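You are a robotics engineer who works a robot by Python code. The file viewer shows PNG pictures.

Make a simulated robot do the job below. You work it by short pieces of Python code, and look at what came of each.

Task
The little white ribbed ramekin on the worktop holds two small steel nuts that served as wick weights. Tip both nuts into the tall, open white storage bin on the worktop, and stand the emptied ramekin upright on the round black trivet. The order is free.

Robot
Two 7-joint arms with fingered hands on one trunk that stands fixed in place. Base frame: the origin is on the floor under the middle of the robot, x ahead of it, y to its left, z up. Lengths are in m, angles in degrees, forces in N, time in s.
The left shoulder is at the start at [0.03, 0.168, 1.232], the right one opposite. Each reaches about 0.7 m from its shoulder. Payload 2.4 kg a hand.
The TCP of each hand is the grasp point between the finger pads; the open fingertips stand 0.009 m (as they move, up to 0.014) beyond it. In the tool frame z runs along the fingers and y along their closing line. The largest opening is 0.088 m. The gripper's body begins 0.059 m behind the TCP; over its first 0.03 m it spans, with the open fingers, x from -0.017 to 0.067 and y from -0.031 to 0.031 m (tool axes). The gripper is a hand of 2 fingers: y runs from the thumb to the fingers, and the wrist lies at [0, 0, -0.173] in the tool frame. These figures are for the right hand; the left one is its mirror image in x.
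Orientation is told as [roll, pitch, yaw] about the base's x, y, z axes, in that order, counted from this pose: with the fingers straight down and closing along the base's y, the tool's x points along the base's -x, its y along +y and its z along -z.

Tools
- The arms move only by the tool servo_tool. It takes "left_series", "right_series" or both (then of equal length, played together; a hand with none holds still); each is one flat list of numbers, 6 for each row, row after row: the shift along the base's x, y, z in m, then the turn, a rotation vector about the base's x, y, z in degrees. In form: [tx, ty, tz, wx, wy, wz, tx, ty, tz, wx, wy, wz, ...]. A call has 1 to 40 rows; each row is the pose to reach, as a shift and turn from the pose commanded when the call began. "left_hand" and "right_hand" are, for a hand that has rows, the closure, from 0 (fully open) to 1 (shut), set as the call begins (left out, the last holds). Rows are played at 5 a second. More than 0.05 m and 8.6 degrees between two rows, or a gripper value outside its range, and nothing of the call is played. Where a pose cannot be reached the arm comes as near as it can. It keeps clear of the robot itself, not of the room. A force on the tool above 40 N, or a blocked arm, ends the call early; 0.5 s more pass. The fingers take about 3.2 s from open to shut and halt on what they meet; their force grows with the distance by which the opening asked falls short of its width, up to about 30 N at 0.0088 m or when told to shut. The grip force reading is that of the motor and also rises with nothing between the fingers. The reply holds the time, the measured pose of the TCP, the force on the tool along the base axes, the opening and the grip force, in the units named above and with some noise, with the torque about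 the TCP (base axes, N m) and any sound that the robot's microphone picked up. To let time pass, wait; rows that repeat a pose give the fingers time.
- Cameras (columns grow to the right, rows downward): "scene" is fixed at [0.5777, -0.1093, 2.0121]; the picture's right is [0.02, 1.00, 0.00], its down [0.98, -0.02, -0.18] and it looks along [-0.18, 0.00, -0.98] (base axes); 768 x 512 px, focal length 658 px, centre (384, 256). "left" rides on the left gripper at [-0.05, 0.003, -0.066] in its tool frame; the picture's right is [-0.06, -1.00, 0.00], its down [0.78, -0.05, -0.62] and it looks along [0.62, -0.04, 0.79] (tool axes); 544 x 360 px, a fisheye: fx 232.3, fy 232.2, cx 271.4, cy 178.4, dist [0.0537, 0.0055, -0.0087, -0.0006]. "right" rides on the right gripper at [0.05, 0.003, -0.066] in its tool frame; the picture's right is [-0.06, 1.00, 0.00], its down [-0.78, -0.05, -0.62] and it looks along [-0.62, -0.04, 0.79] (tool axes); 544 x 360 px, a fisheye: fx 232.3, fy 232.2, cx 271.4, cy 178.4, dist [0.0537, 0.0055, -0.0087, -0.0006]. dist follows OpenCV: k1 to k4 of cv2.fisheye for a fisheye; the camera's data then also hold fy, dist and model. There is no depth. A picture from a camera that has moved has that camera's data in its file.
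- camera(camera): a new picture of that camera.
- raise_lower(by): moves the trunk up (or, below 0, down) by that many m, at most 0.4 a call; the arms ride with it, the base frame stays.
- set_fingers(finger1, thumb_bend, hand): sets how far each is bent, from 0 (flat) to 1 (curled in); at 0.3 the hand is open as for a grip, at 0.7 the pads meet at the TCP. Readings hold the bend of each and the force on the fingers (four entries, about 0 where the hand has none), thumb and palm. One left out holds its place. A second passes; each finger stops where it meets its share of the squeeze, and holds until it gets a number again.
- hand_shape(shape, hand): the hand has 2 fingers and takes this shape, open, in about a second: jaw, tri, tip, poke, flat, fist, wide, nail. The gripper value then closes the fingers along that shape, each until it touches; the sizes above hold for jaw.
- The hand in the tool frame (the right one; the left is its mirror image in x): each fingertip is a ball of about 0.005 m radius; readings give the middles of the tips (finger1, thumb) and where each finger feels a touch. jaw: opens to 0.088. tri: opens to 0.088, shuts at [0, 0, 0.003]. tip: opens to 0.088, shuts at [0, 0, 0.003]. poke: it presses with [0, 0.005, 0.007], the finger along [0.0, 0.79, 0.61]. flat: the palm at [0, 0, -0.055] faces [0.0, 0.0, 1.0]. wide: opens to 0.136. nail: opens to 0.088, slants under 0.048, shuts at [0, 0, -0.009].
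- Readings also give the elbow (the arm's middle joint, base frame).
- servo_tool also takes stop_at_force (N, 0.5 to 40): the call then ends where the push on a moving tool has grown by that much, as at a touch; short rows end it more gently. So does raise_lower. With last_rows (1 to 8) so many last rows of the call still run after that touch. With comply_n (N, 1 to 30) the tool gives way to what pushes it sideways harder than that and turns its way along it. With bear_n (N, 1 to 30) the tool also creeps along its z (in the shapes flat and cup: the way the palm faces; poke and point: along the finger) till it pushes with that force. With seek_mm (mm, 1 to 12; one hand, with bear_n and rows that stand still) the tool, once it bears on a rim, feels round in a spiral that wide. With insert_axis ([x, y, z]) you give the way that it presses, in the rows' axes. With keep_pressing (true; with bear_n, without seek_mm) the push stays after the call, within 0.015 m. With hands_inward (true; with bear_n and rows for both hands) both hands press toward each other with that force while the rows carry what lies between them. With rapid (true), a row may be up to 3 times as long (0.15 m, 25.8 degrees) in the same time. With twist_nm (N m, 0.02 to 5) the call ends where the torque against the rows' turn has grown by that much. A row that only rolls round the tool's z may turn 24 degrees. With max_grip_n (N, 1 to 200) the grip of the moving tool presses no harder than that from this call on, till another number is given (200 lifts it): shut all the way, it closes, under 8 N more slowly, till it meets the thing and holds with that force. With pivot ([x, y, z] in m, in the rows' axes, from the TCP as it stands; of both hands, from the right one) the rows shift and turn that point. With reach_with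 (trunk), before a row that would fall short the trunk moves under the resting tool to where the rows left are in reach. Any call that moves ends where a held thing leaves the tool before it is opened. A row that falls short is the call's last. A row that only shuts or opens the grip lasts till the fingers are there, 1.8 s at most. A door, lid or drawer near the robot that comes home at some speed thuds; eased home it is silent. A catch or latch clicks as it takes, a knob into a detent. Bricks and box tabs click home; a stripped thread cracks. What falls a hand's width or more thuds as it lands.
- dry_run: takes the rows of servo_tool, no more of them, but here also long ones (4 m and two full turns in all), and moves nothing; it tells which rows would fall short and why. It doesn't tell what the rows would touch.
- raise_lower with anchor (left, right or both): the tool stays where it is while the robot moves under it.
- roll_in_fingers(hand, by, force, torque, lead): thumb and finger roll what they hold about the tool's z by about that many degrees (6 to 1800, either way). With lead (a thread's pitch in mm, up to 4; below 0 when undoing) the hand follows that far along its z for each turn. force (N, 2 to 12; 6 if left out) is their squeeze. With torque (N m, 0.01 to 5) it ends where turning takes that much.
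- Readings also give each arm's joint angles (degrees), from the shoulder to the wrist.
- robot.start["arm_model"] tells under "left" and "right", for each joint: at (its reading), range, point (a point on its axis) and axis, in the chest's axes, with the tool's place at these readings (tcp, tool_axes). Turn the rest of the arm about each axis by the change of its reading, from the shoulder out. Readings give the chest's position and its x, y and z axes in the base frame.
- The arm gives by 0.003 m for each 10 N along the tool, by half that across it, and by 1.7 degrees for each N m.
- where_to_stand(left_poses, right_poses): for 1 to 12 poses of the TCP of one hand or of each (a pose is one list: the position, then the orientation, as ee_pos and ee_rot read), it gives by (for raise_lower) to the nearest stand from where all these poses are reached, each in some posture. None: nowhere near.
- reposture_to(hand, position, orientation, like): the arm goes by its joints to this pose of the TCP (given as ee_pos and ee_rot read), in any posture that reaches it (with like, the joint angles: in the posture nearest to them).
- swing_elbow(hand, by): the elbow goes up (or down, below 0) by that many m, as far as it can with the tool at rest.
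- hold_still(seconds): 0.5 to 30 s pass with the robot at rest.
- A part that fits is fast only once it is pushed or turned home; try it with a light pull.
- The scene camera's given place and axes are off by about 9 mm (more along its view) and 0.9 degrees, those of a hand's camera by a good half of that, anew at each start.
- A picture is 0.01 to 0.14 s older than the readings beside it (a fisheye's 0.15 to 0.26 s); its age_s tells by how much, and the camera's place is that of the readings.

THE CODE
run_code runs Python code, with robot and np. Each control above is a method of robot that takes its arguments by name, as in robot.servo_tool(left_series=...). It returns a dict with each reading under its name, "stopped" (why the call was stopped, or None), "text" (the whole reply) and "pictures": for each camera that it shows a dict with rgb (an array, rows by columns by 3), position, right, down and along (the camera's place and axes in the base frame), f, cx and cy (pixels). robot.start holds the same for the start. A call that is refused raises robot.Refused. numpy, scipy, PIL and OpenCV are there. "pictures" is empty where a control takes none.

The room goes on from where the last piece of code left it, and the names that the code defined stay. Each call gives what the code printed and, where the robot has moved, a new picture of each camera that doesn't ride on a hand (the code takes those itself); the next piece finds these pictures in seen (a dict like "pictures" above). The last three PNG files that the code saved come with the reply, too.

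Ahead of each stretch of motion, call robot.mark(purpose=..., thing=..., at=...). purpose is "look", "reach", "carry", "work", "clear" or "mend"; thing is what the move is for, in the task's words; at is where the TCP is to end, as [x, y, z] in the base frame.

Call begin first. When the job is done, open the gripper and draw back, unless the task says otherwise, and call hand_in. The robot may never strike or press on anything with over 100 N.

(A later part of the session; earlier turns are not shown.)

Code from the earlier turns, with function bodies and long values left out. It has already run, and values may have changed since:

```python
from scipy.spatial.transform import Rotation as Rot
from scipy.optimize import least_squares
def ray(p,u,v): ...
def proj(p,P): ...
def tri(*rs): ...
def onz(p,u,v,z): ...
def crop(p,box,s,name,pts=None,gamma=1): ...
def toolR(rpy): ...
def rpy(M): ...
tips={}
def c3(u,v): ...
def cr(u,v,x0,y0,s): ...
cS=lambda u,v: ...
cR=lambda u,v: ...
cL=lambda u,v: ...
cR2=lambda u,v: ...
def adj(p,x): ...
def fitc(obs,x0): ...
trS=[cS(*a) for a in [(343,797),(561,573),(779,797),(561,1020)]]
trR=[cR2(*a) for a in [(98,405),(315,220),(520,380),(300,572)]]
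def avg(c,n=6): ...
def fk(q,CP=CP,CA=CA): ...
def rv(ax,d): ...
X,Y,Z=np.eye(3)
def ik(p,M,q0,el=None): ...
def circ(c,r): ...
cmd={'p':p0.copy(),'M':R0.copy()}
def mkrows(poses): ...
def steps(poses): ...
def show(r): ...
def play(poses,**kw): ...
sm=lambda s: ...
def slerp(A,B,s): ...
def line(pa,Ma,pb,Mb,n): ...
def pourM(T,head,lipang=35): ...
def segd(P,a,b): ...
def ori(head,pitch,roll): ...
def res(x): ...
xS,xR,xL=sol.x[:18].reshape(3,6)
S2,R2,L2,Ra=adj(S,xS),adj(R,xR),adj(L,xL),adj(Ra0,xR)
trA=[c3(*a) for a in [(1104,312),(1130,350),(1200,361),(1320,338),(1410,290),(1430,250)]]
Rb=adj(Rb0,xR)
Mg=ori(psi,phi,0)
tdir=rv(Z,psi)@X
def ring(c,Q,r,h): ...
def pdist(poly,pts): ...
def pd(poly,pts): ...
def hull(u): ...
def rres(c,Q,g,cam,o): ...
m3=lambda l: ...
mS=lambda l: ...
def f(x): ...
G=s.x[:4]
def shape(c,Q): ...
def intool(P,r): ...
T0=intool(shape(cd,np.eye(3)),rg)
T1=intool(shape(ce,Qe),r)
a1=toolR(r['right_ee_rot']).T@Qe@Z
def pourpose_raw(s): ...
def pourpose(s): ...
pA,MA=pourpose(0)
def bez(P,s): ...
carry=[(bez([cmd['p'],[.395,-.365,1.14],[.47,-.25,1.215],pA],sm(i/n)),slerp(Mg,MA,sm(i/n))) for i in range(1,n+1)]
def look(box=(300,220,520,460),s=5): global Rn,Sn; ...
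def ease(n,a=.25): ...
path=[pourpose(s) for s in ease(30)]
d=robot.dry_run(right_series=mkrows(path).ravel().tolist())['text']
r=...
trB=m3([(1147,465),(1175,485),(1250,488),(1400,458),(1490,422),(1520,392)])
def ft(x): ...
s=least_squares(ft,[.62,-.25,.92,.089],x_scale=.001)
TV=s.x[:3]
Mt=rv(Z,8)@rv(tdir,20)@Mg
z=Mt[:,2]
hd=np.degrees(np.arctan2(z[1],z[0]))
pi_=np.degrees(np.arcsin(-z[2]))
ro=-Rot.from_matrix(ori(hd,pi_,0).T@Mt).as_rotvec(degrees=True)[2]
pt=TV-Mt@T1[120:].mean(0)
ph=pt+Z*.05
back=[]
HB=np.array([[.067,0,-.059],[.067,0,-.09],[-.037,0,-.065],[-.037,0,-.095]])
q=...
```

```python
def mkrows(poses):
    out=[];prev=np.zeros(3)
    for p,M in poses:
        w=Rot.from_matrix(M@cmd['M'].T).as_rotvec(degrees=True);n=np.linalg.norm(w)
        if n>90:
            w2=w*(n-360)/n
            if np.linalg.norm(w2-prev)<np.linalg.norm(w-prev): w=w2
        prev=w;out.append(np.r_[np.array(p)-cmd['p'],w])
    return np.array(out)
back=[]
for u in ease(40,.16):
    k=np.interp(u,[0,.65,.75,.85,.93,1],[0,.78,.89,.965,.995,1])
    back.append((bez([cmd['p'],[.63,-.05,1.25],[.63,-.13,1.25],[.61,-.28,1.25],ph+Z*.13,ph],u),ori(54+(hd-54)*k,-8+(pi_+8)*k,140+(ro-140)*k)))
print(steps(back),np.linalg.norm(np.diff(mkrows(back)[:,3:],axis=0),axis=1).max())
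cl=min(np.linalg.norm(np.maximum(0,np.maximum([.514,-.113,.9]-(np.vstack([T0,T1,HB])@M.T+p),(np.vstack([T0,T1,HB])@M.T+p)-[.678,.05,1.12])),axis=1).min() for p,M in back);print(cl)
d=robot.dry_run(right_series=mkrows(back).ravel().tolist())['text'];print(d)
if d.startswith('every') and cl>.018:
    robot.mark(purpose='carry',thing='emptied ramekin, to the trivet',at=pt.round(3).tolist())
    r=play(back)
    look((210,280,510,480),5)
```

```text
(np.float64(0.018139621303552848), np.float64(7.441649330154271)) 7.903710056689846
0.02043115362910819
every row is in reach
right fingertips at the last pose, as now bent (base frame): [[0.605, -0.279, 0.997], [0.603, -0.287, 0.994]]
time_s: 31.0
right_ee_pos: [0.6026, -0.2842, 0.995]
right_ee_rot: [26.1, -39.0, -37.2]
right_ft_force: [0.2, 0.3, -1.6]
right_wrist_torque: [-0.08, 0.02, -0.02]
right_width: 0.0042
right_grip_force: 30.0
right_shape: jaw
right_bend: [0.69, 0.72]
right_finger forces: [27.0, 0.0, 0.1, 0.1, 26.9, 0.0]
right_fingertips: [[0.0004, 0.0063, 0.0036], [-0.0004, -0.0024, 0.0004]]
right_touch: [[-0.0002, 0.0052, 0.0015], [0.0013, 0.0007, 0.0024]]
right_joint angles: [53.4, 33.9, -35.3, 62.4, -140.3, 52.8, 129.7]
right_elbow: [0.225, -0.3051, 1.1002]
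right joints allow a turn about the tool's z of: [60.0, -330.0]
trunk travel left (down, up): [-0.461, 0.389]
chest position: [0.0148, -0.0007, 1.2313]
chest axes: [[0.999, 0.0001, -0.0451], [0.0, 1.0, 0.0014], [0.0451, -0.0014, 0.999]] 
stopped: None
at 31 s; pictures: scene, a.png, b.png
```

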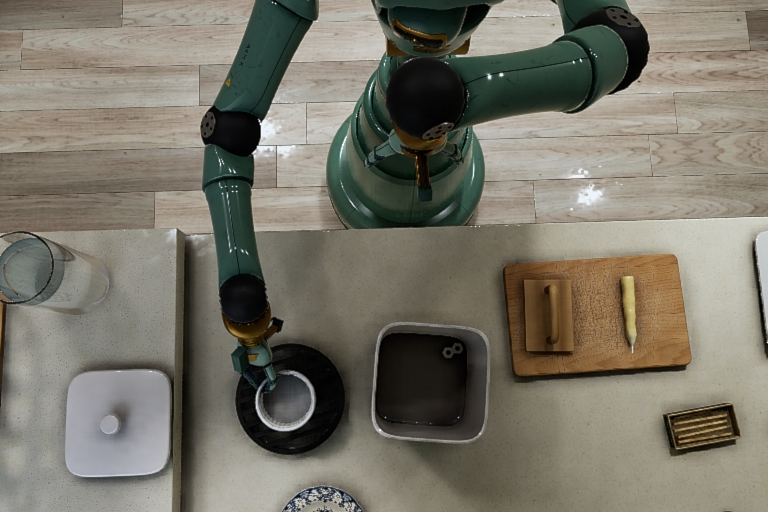

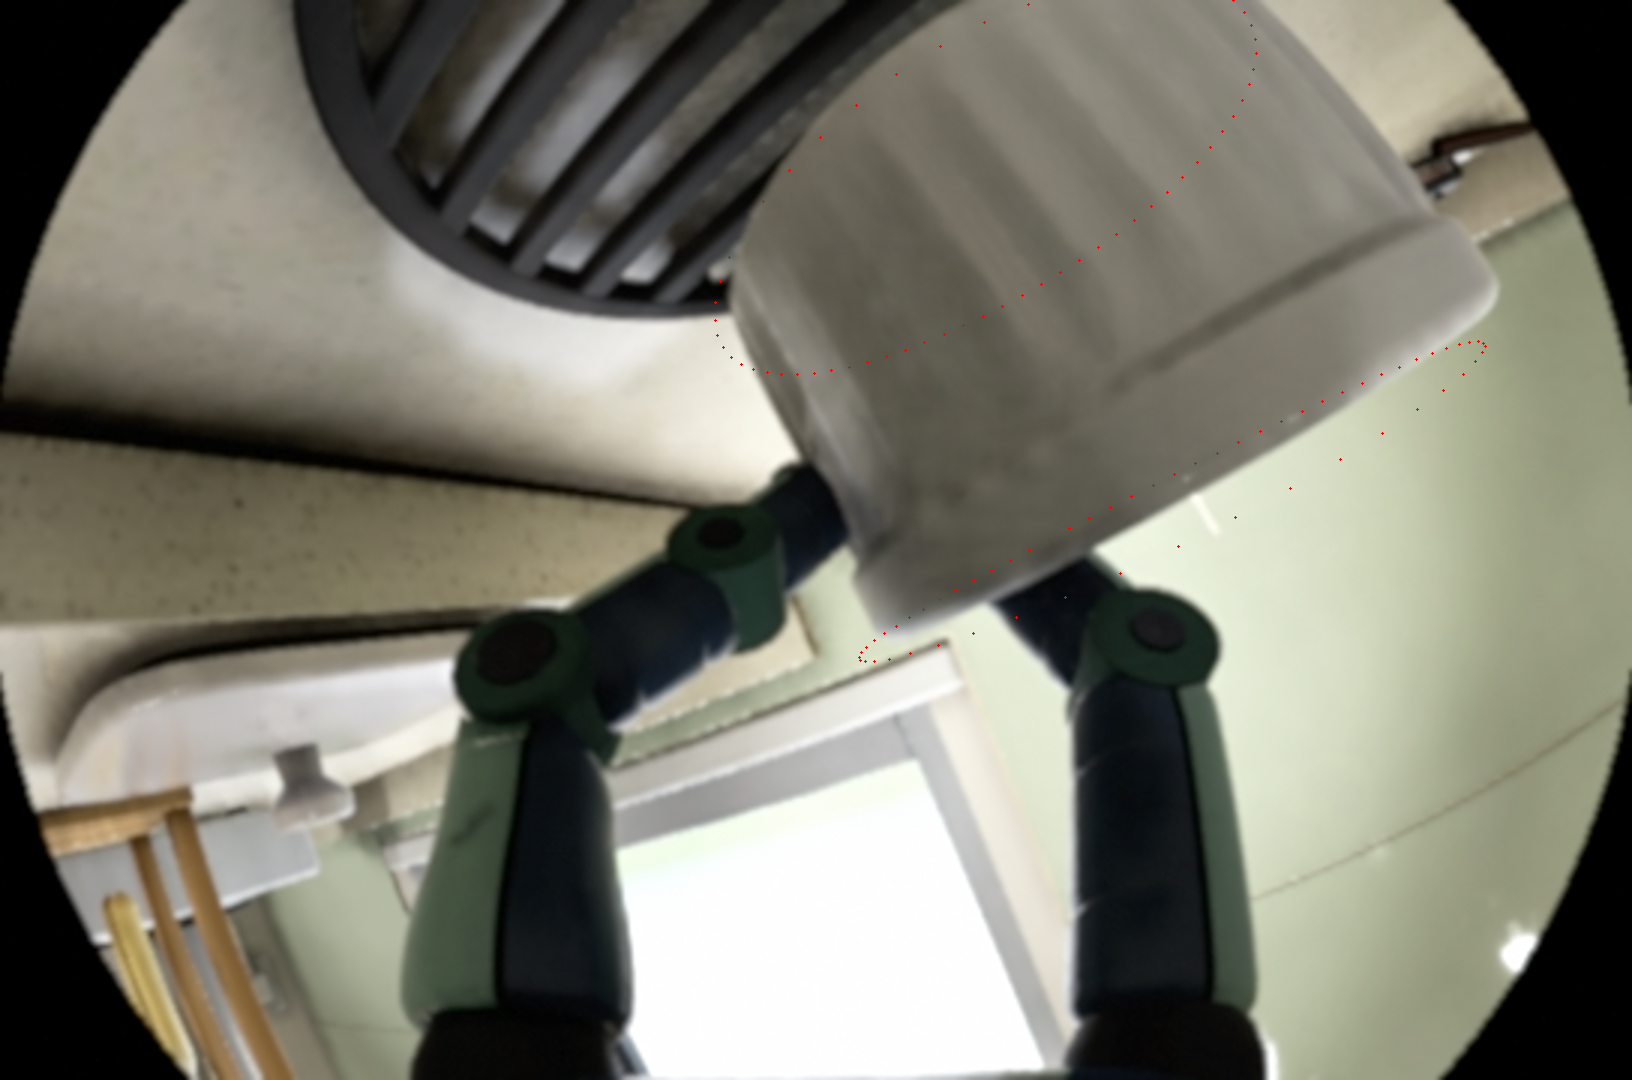

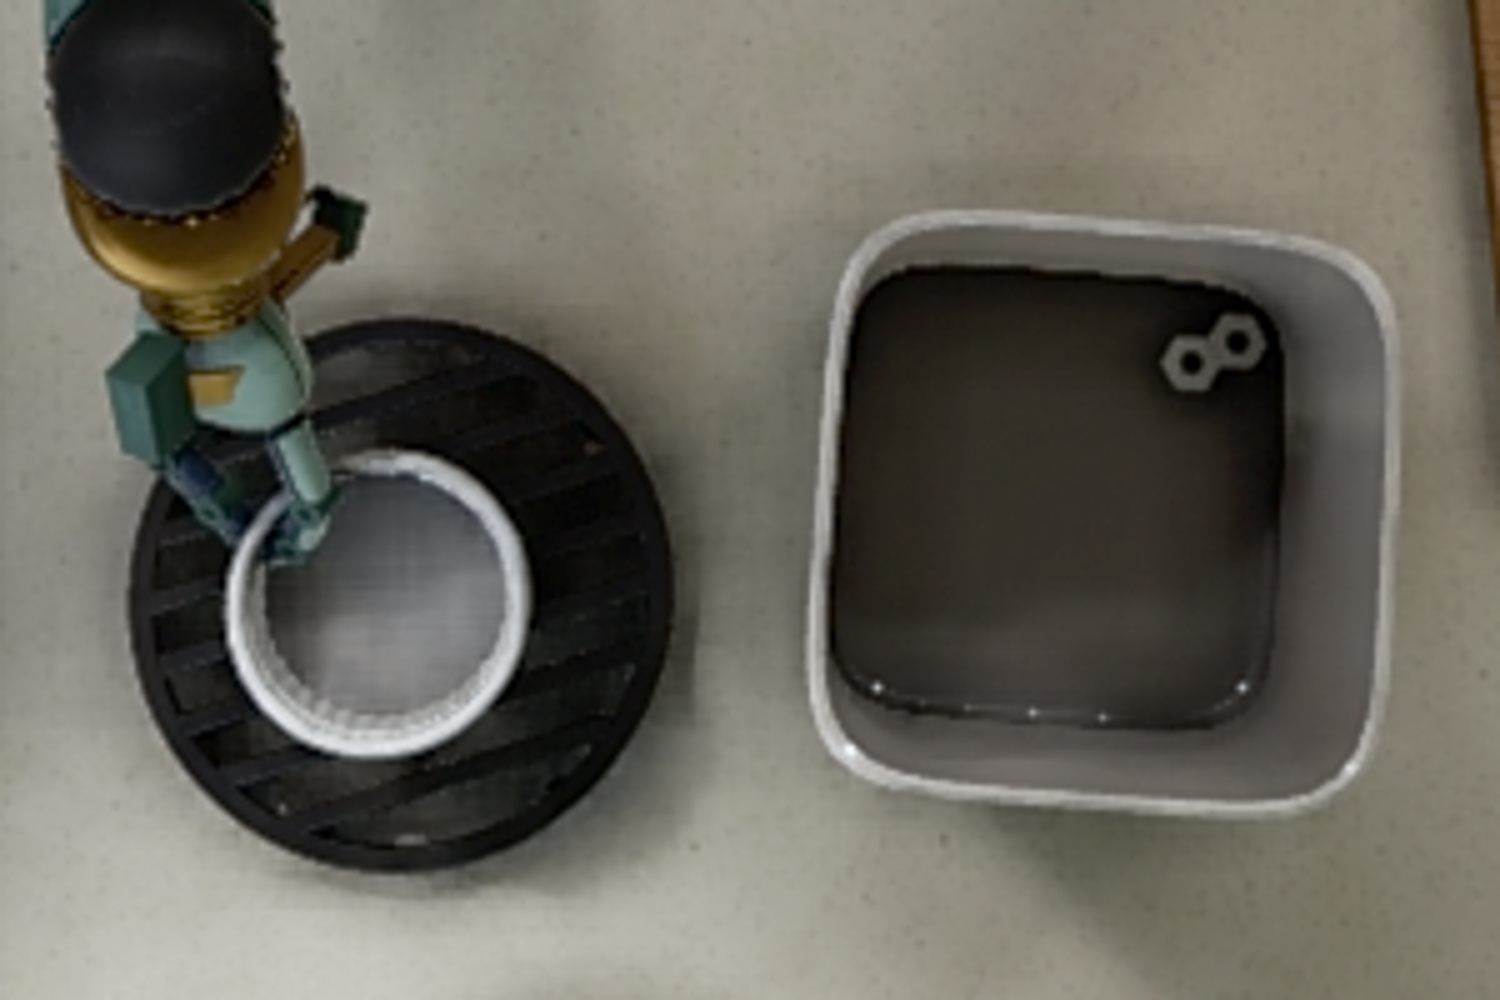

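```python
oF={'body':m3([(780,410),(732,290),(765,190),(860,75),(950,10),(1270,10),(1390,140)]),'band':m3([(900,636),(980,604),(1160,512),(1300,430),(1450,338),(1497,290)]),'edge':m3([(1120,385),(1250,305),(1400,232)]),'S':[cr(*a,210,280,5) for a in [(224,610),(375,758),(531,605),(400,450),(268,714),(487,712),(490,498)]]}
s=least_squares(lambda x:rres(x[:3],Rot.from_rotvec([x[3],x[4],0]).as_matrix(),G,Rn,oF),[.62,-.247,.967,0,.1],x_scale=[.001]*3+[.02]*2)
print(s.x.round(4),np.round(s.fun,1));cf=s.x[:3];Qf=Rot.from_rotvec([s.x[3],s.x[4],0]).as_matrix();print(np.degrees(s.x[3:]),Qf@Z)
T2=intool(shape(cf,Qf),r)
trF=m3([(297,20),(320,130),(400,235),(500,293),(600,317),(700,317)])
def ft(x):
    r=[]
    for cam,pts in [(S2,trS),(R2,trR),(Ra,trA),(Rb,trB),(Rn,trF)]:
        r+=pd(hull(proj(cam,np.vstack([ring(x[:3],np.eye(3),x[3],0),ring(x[:3],np.eye(3),x[3],-.006)]))),pts)
    return r
s=least_squares(ft,[.62,-.25,.92,.089],x_scale=.001);print(s.x.round(4),np.round(s.fun,1));TV=s.x[:3]
Ml=Rot.from_rotvec(-.9*Rot.from_matrix(Qf).as_rotvec()).as_matrix()@cmd['M']
pl=TV-Ml@T2[120:].mean(0);print(pl,Ml.round(2),(HB@Ml.T+pl).round(3),(np.array([[0,-.036,-.034],[0,-.02,.003],[0,.02,.003],[0,.036,-.034]])@Ml.T+pl).round(3))
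crop(Rn,(0,0,544,360),3,'a.png',proj(Rn,np.vstack([shape(cf,Qf),ring(TV,np.eye(3),s.x[3],0)])),.8)
crop(Sn,(225,330,355,465),8,'b.png',proj(S2,shape(cf,Qf)),.7)
```

```text
[ 0.621  -0.2451  0.9671 -0.0667  0.0144] [ 0.3 -0.5 -0.2  0.9  2.3  1.3  0.6  3.   0.7 -0.7 -0.5 -1.1  3.3  0.7
  0.6  1.5  1.3 -2.2  1.1  3.9 -1.3 -0.2  2.3]
[-3.822845    0.82643413] [0.0144128  0.06666943 0.99767102]
[ 0.6233 -0.248   0.9186  0.0885] [ 0.3 -2.4 -0.6  1.3  0.5  0.2 -0.4  0.2  1.2  0.5  0.7  1.2 -0.3 -0.7
  1.   0.8  0.5  2.   2.1 -0.3  2.2 -0.9 -1.2 -0.9 -1.2 -1.2]
[ 0.60465743 -0.28876185  0.94392264] [[-0.61  0.32  0.72]
 [ 0.51  0.86  0.05]
 [-0.61  0.4  -0.69]] [[ 0.521 -0.258  0.944]
 [ 0.498 -0.259  0.965]
 [ 0.58  -0.311  1.011]
 [ 0.558 -0.312  1.032]] [[ 0.569 -0.322  0.953]
 [ 0.6   -0.306  0.934]
 [ 0.613 -0.271  0.95 ]
 [ 0.591 -0.26   0.982]]
at 31 s; pictures: a.png, b.png
```

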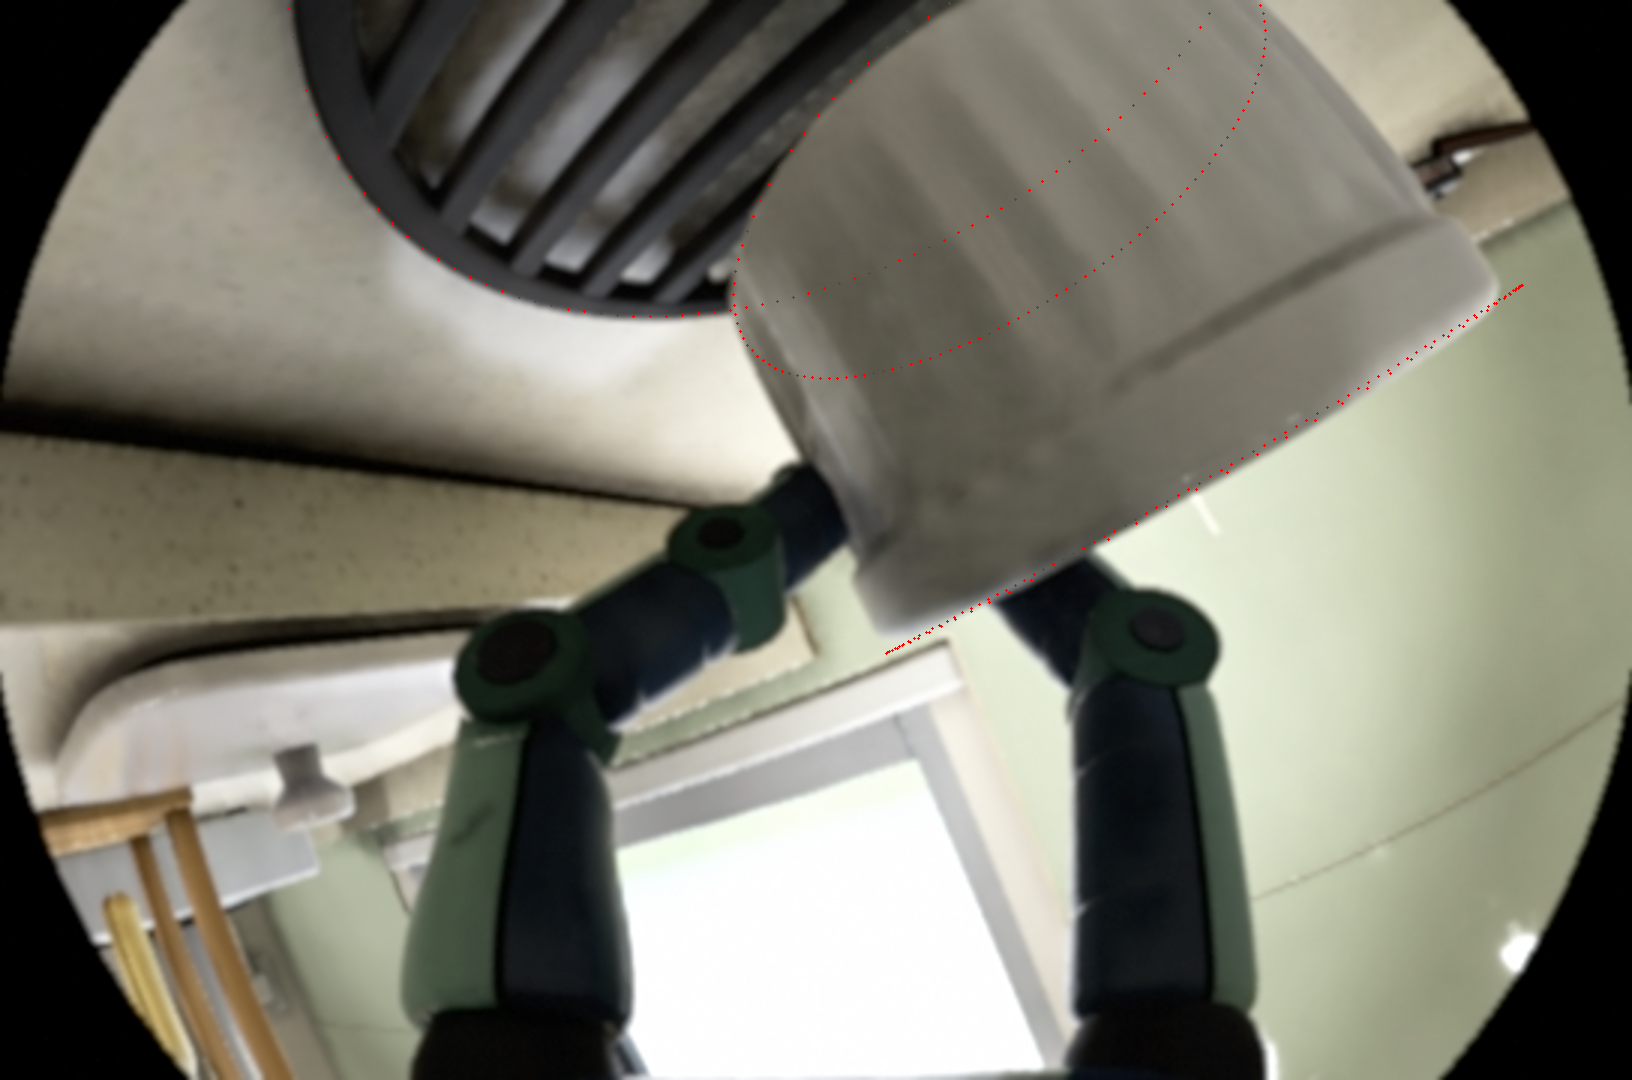

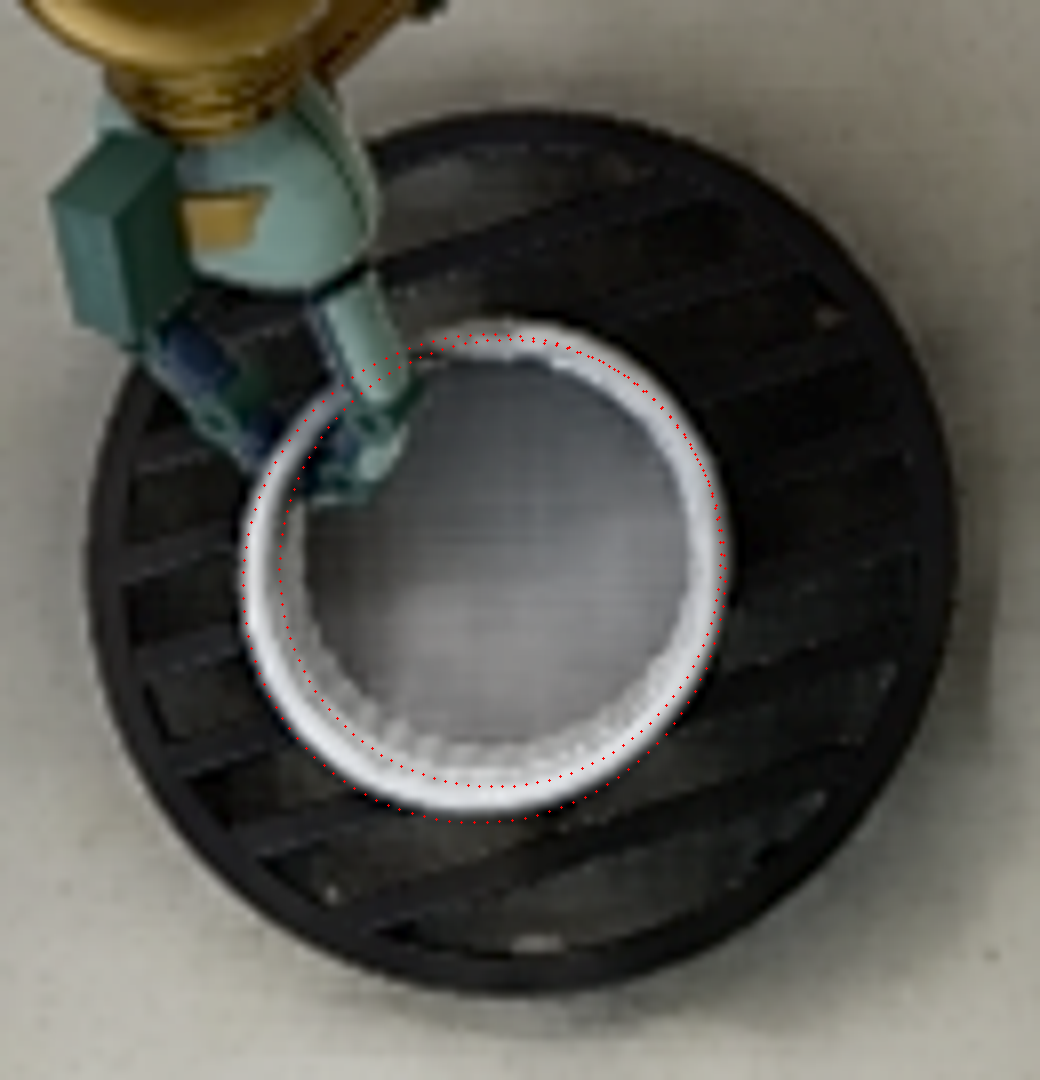

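```python
pl=pl+np.array([0,.001,0])
robot.mark(purpose='carry',thing='emptied ramekin, onto the trivet',at=pl.round(3).tolist())
h0=cmd['p'][2]-pl[2]
hs=list(np.linspace(h0,.008,11)[1:])+[.005,.003,.0015,0,-.0015,-.003,-.0045]
path=[]
for h in hs:
    k=sm(min(1,(h0-h)/(h0-.01)));path.append((np.r_[cmd['p'][:2]+(pl[:2]-cmd['p'][:2])*k,pl[2]+h],slerp(cmd['M'],Ml,k)))
r=play(path,stop_at_force=3)
T1=T2;look((210,280,510,480),5)
```

```text
time_s: 34.2
right_ee_pos: [0.6052, -0.2886, 0.9484]
right_ee_rot: [30.3, -37.2, -39.8]
right_ft_force: [-0.9, -0.1, -0.2]
right_wrist_torque: [-0.07, 0.01, -0.02]
right_width: 0.004
right_grip_force: 29.8
right_shape: jaw
right_bend: [0.69, 0.73]
right_finger forces: [27.2, 0.0, 0.0, 0.0, 27.1, 0.0]
right_fingertips: [[0.0004, 0.0063, 0.0036], [-0.0004, -0.0024, 0.0004]]
right_touch: [[-0.0004, 0.005, 0.0019], [-0.0001, 0.0002, 0.0015]]
right_joint angles: [51.1, 30.9, -34.1, 52.2, -135.1, 43.0, 123.0]
right_elbow: [0.2266, -0.2953, 1.0921]
right joints allow a turn about the tool's z of: [70.0, -320.0]
trunk travel left (down, up): [-0.461, 0.389]
chest position: [0.0146, -0.0005, 1.2313]
chest axes: [[0.999, 0.0001, -0.045], [0.0, 1.0, 0.0012], [0.045, -0.0012, 0.999]]
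stopped in row 13 (right hand): the force on the tool changed by as much as was asked; the commanded pose now lies on the row's line, as far along as the tool got 
stopped: stopped in row 13 (right hand): the force on the tool changed by as much as was asked; the commanded pose now lies on the row's line, as far along as the tool got
at 34 s; pictures: scene, a.png, b.png
```

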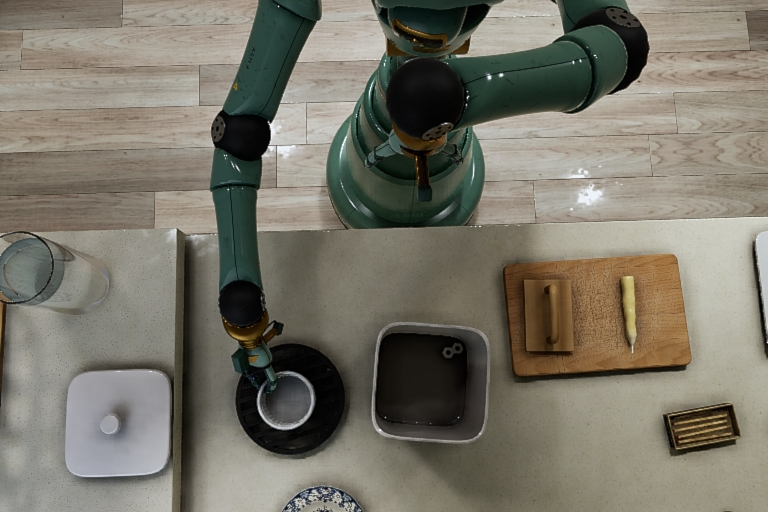

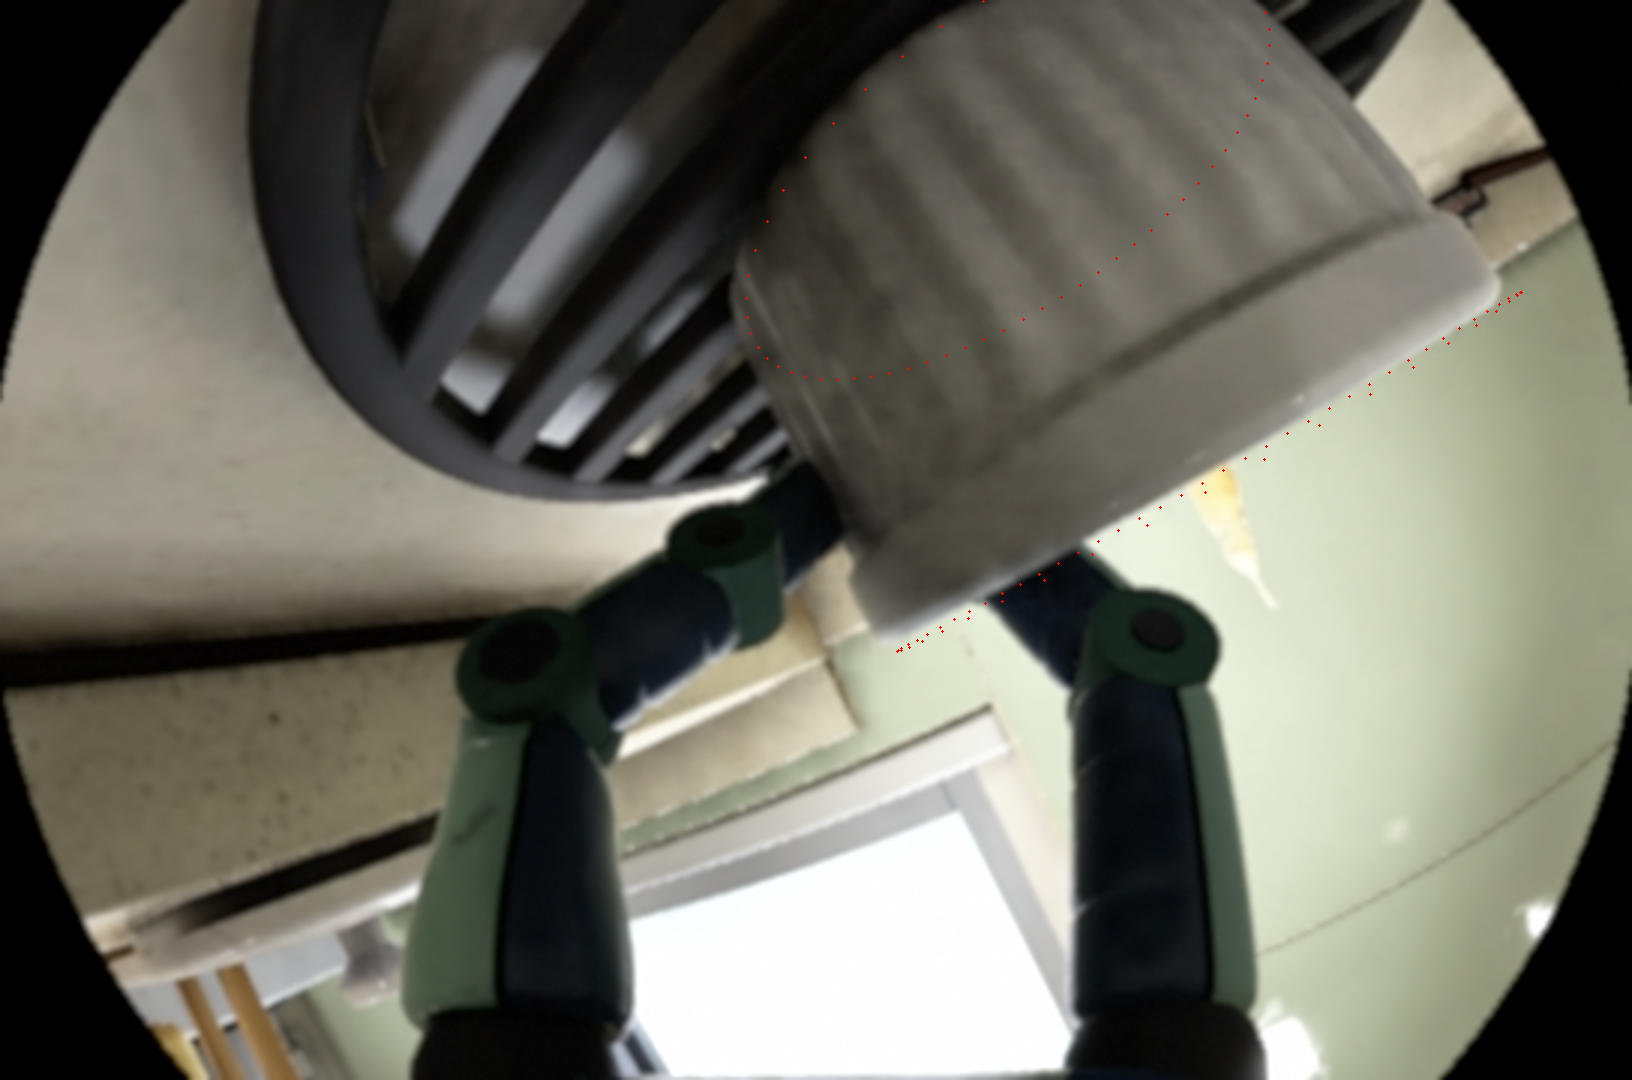

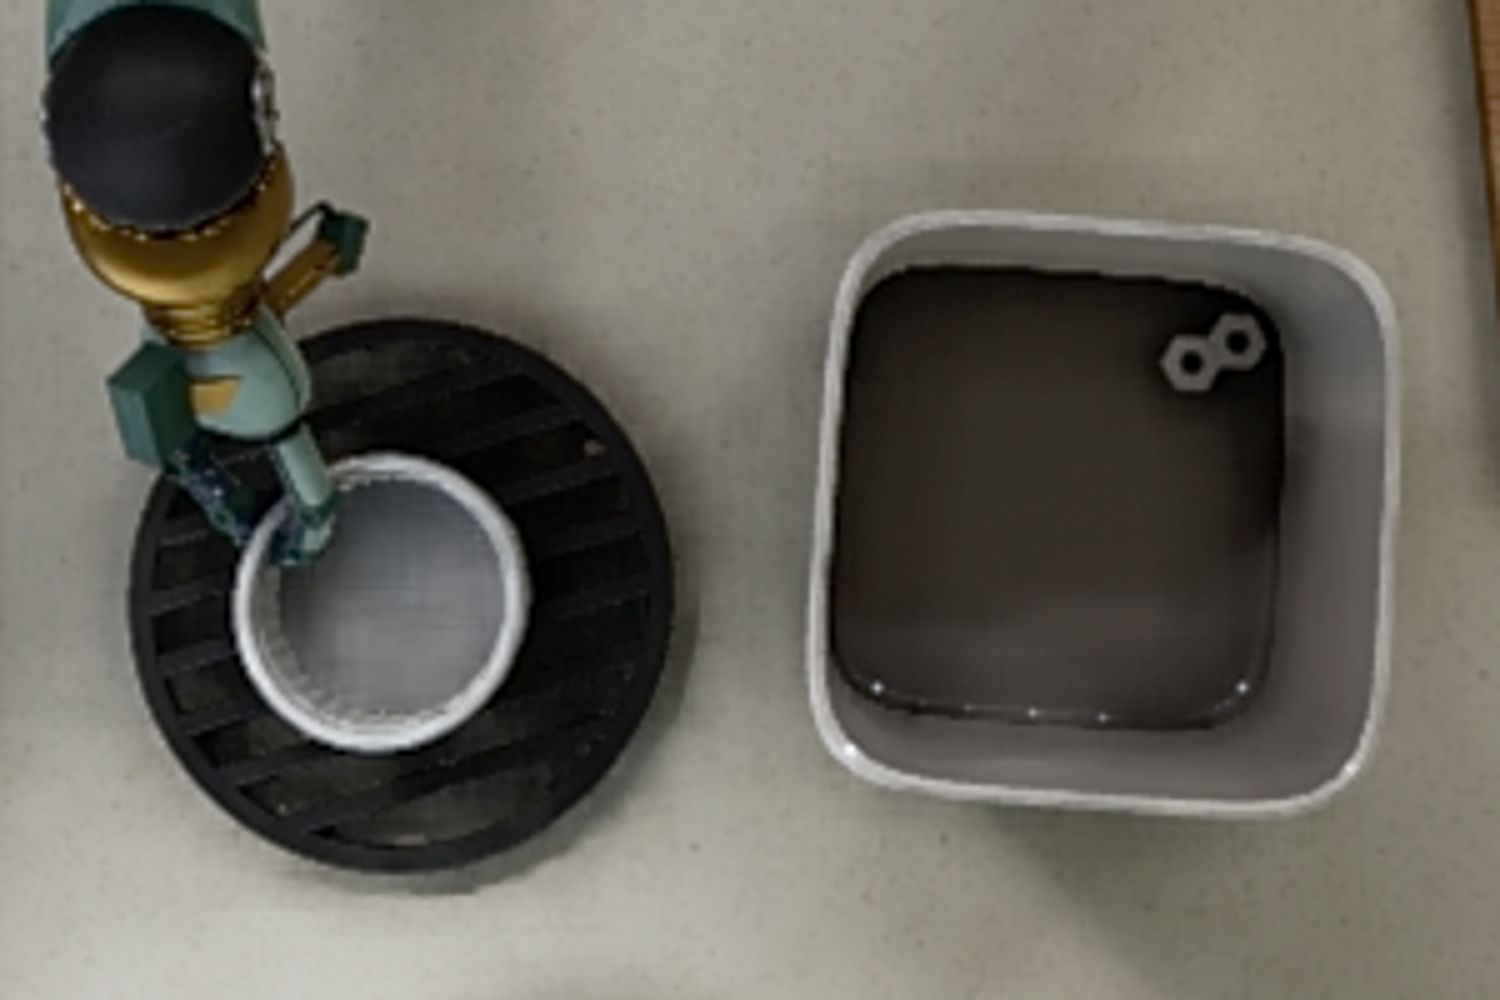

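```python
def camat(p,rp):
    M=toolR(rp);q=dict(Rn);Mn=toolR(r['right_ee_rot']);D=M@Mn.T
    q['position']=np.array(p)+D@(Rn['position']-r['right_ee_pos'])
    for k in ['right','down','along']: q[k]=D@Rn[k]
    return q
RF=camat([0.6026,-0.2842,0.995],[26.1,-39.0,-37.2])
for a,b in [((455,228),(508,457)),((525,272),(585,477)),((593,292),(665,480)),((385,140),(422,392))]:
    print(tri(ray(RF,*c3(*a)),ray(Rn,*c3(*b))))
W=T2@toolR(r['right_ee_rot']).T+r['right_ee_pos'];print(W[120:].mean(0),W[120:,2].min(),W[120:,2].max())
```

```text
(array([ 0.6043, -0.3275,  0.9195]), [0.0002, 0.0002])
(array([ 0.6259, -0.3303,  0.9188]), [0.0003, 0.0003])
(array([ 0.6423, -0.3252,  0.9209]), [0.0002, 0.0002])
(array([ 0.581 , -0.3178,  0.92  ]), [0.0, 0.0])
[ 0.62386919 -0.24774873  0.92327957] 0.9231215417895405 0.9234375973665419
at 34 s; pictures: none, as the robot has not moved
```

```python
pe=np.array([.47,-.31,1.13])
robot.mark(purpose='clear',thing='ramekin',at=pe.tolist())
pc=cmd['p'].copy();Mc=cmd['M'].copy()
path=[(pc+Z*h,Mc) for h in [-.0007,-.0007,-.0007,-.0007,.002,.009,.02,.033,.044]]
r=play(path,right_hand=0.7)
if r['stopped'] is None and r['right_width']>.018 and max(r['right_finger forces'])<1:
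    pc=cmd['p'].copy();Me=ori(-5,50,0)
    path=[(bez([pc,pc+[-.01,0,.07],pe],u),slerp(Mc,Me,u)) for u in ease(11)]
    r=play(path,right_hand=0.0)
Sn=avg('scene');Rn=adj(avg('right'),xR)
crop(Rn,(0,0,544,360),2,'a.png',None,.8)
crop(Sn,(210,280,510,480),5,'b.png',proj(S2,ring(np.r_[TV[:2],.921],np.eye(3),G[2],G[0])),.7)
```

```text
time_s: 37.3
right_ee_pos: [0.604, -0.2882, 0.9941]
right_ee_rot: [30.4, -37.2, -39.9]
right_ft_force: [0.2, 0.5, 0.3]
right_wrist_torque: [0.02, -0.03, 0.01]
right_width: 0.028
right_grip_force: 0.0
right_shape: jaw
right_bend: [0.58, 0.57]
right_finger forces: [0.0, 0.0, 0.1, 0.0, 0.0, 0.0]
right_fingertips: [[0.0004, 0.0184, 0.0029], [-0.0009, -0.0195, 0.0026]]
right_joint angles: [52.6, 34.1, -33.3, 60.8, -136.1, 50.8, 127.3]
right_elbow: [0.2223, -0.3044, 1.099]
right joints allow a turn about the tool's z of: [70.0, -320.0]
trunk travel left (down, up): [-0.461, 0.389]
chest position: [0.0145, -0.0006, 1.2313]
chest axes: [[0.999, 0.0001, -0.0449], [0.0, 1.0, 0.0013], [0.0449, -0.0013, 0.999]] 
stopped: None
time_s: 40.0
right_ee_pos: [0.4698, -0.309, 1.1316]
right_ee_rot: [-0.1, -40.3, -5.2]
right_ft_force: [0.3, -0.1, 0.4]
right_wrist_torque: [-0.01, 0.01, -0.01]
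right_width: 0.088
right_grip_force: 0.0
right_shape: jaw
right_bend: [0.3, 0.28]
right_finger forces: [0.0, 0.1, 0.0, 0.1, 0.0, 0.1]
right_fingertips: [[0.0002, 0.0488, 0.0028], [0.0002, -0.0486, 0.0031]]
right_joint angles: [52.0, 62.0, -30.3, 107.9, -125.5, 83.4, 124.3]
right_elbow: [0.1549, -0.402, 1.1578]
right joints allow a turn about the tool's z of: [80.0, -300.0]
trunk travel left (down, up): [-0.461, 0.389]
chest position: [0.0134, -0.0033, 1.232]
chest axes: [[0.999, 0.0001, -0.0445], [0.0, 1.0, 0.0016], [0.0445, -0.0016, 0.999]] 
stopped: None
at 40 s; pictures: scene, a.png, b.png
```

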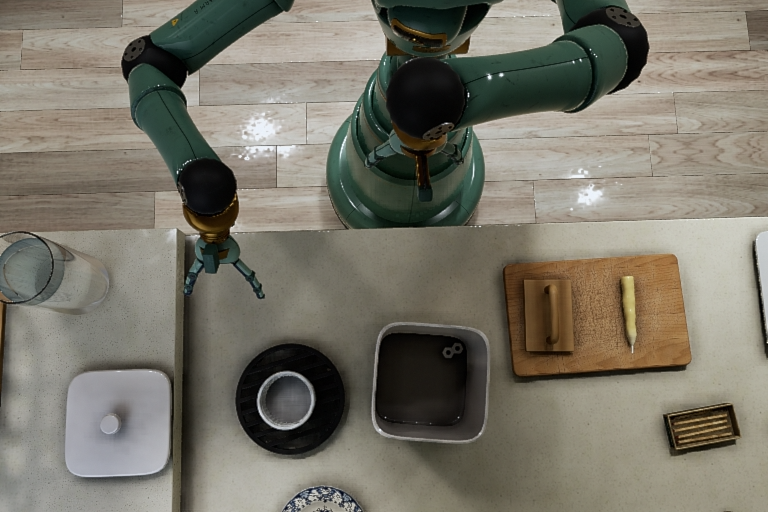

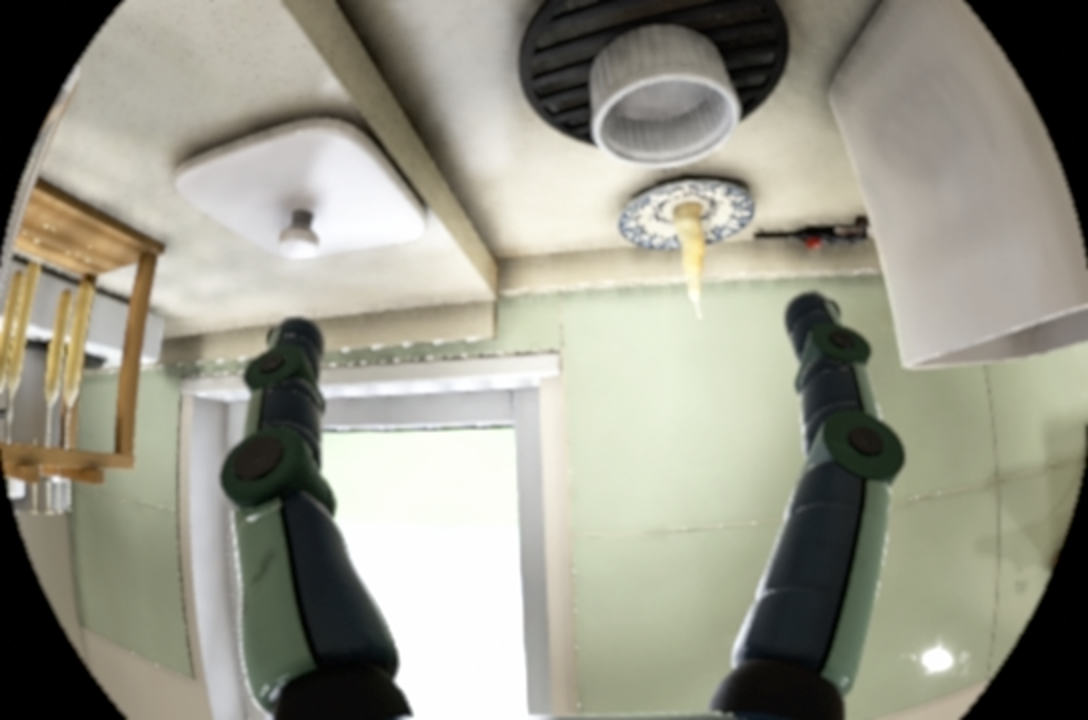

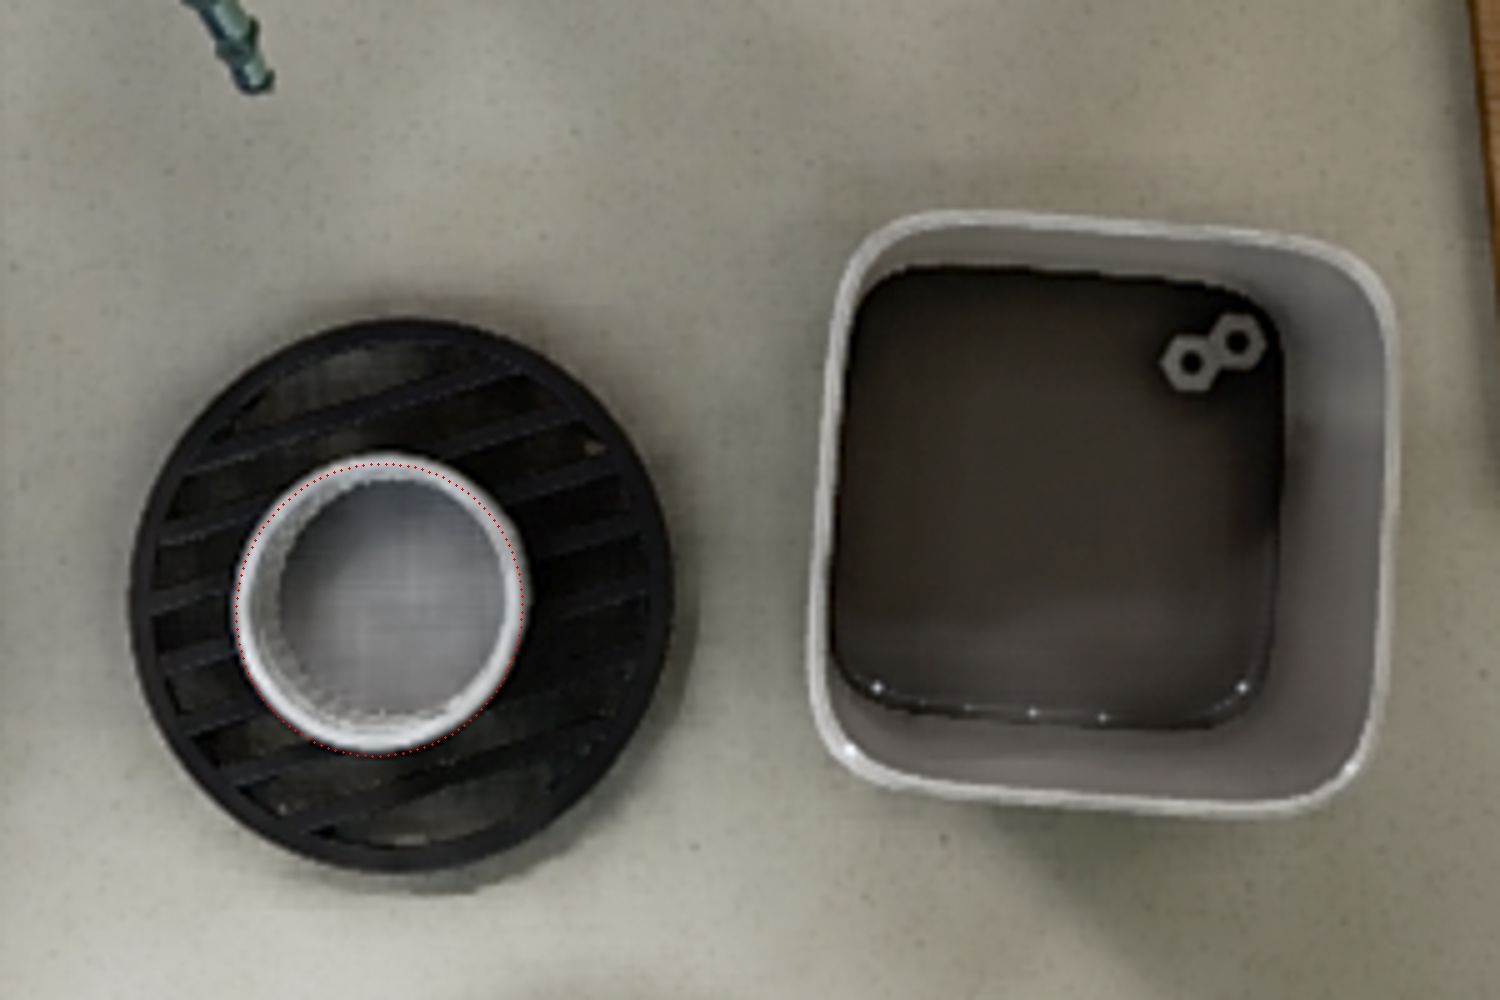

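Request:
hand_in()

```text
Handed in.
```

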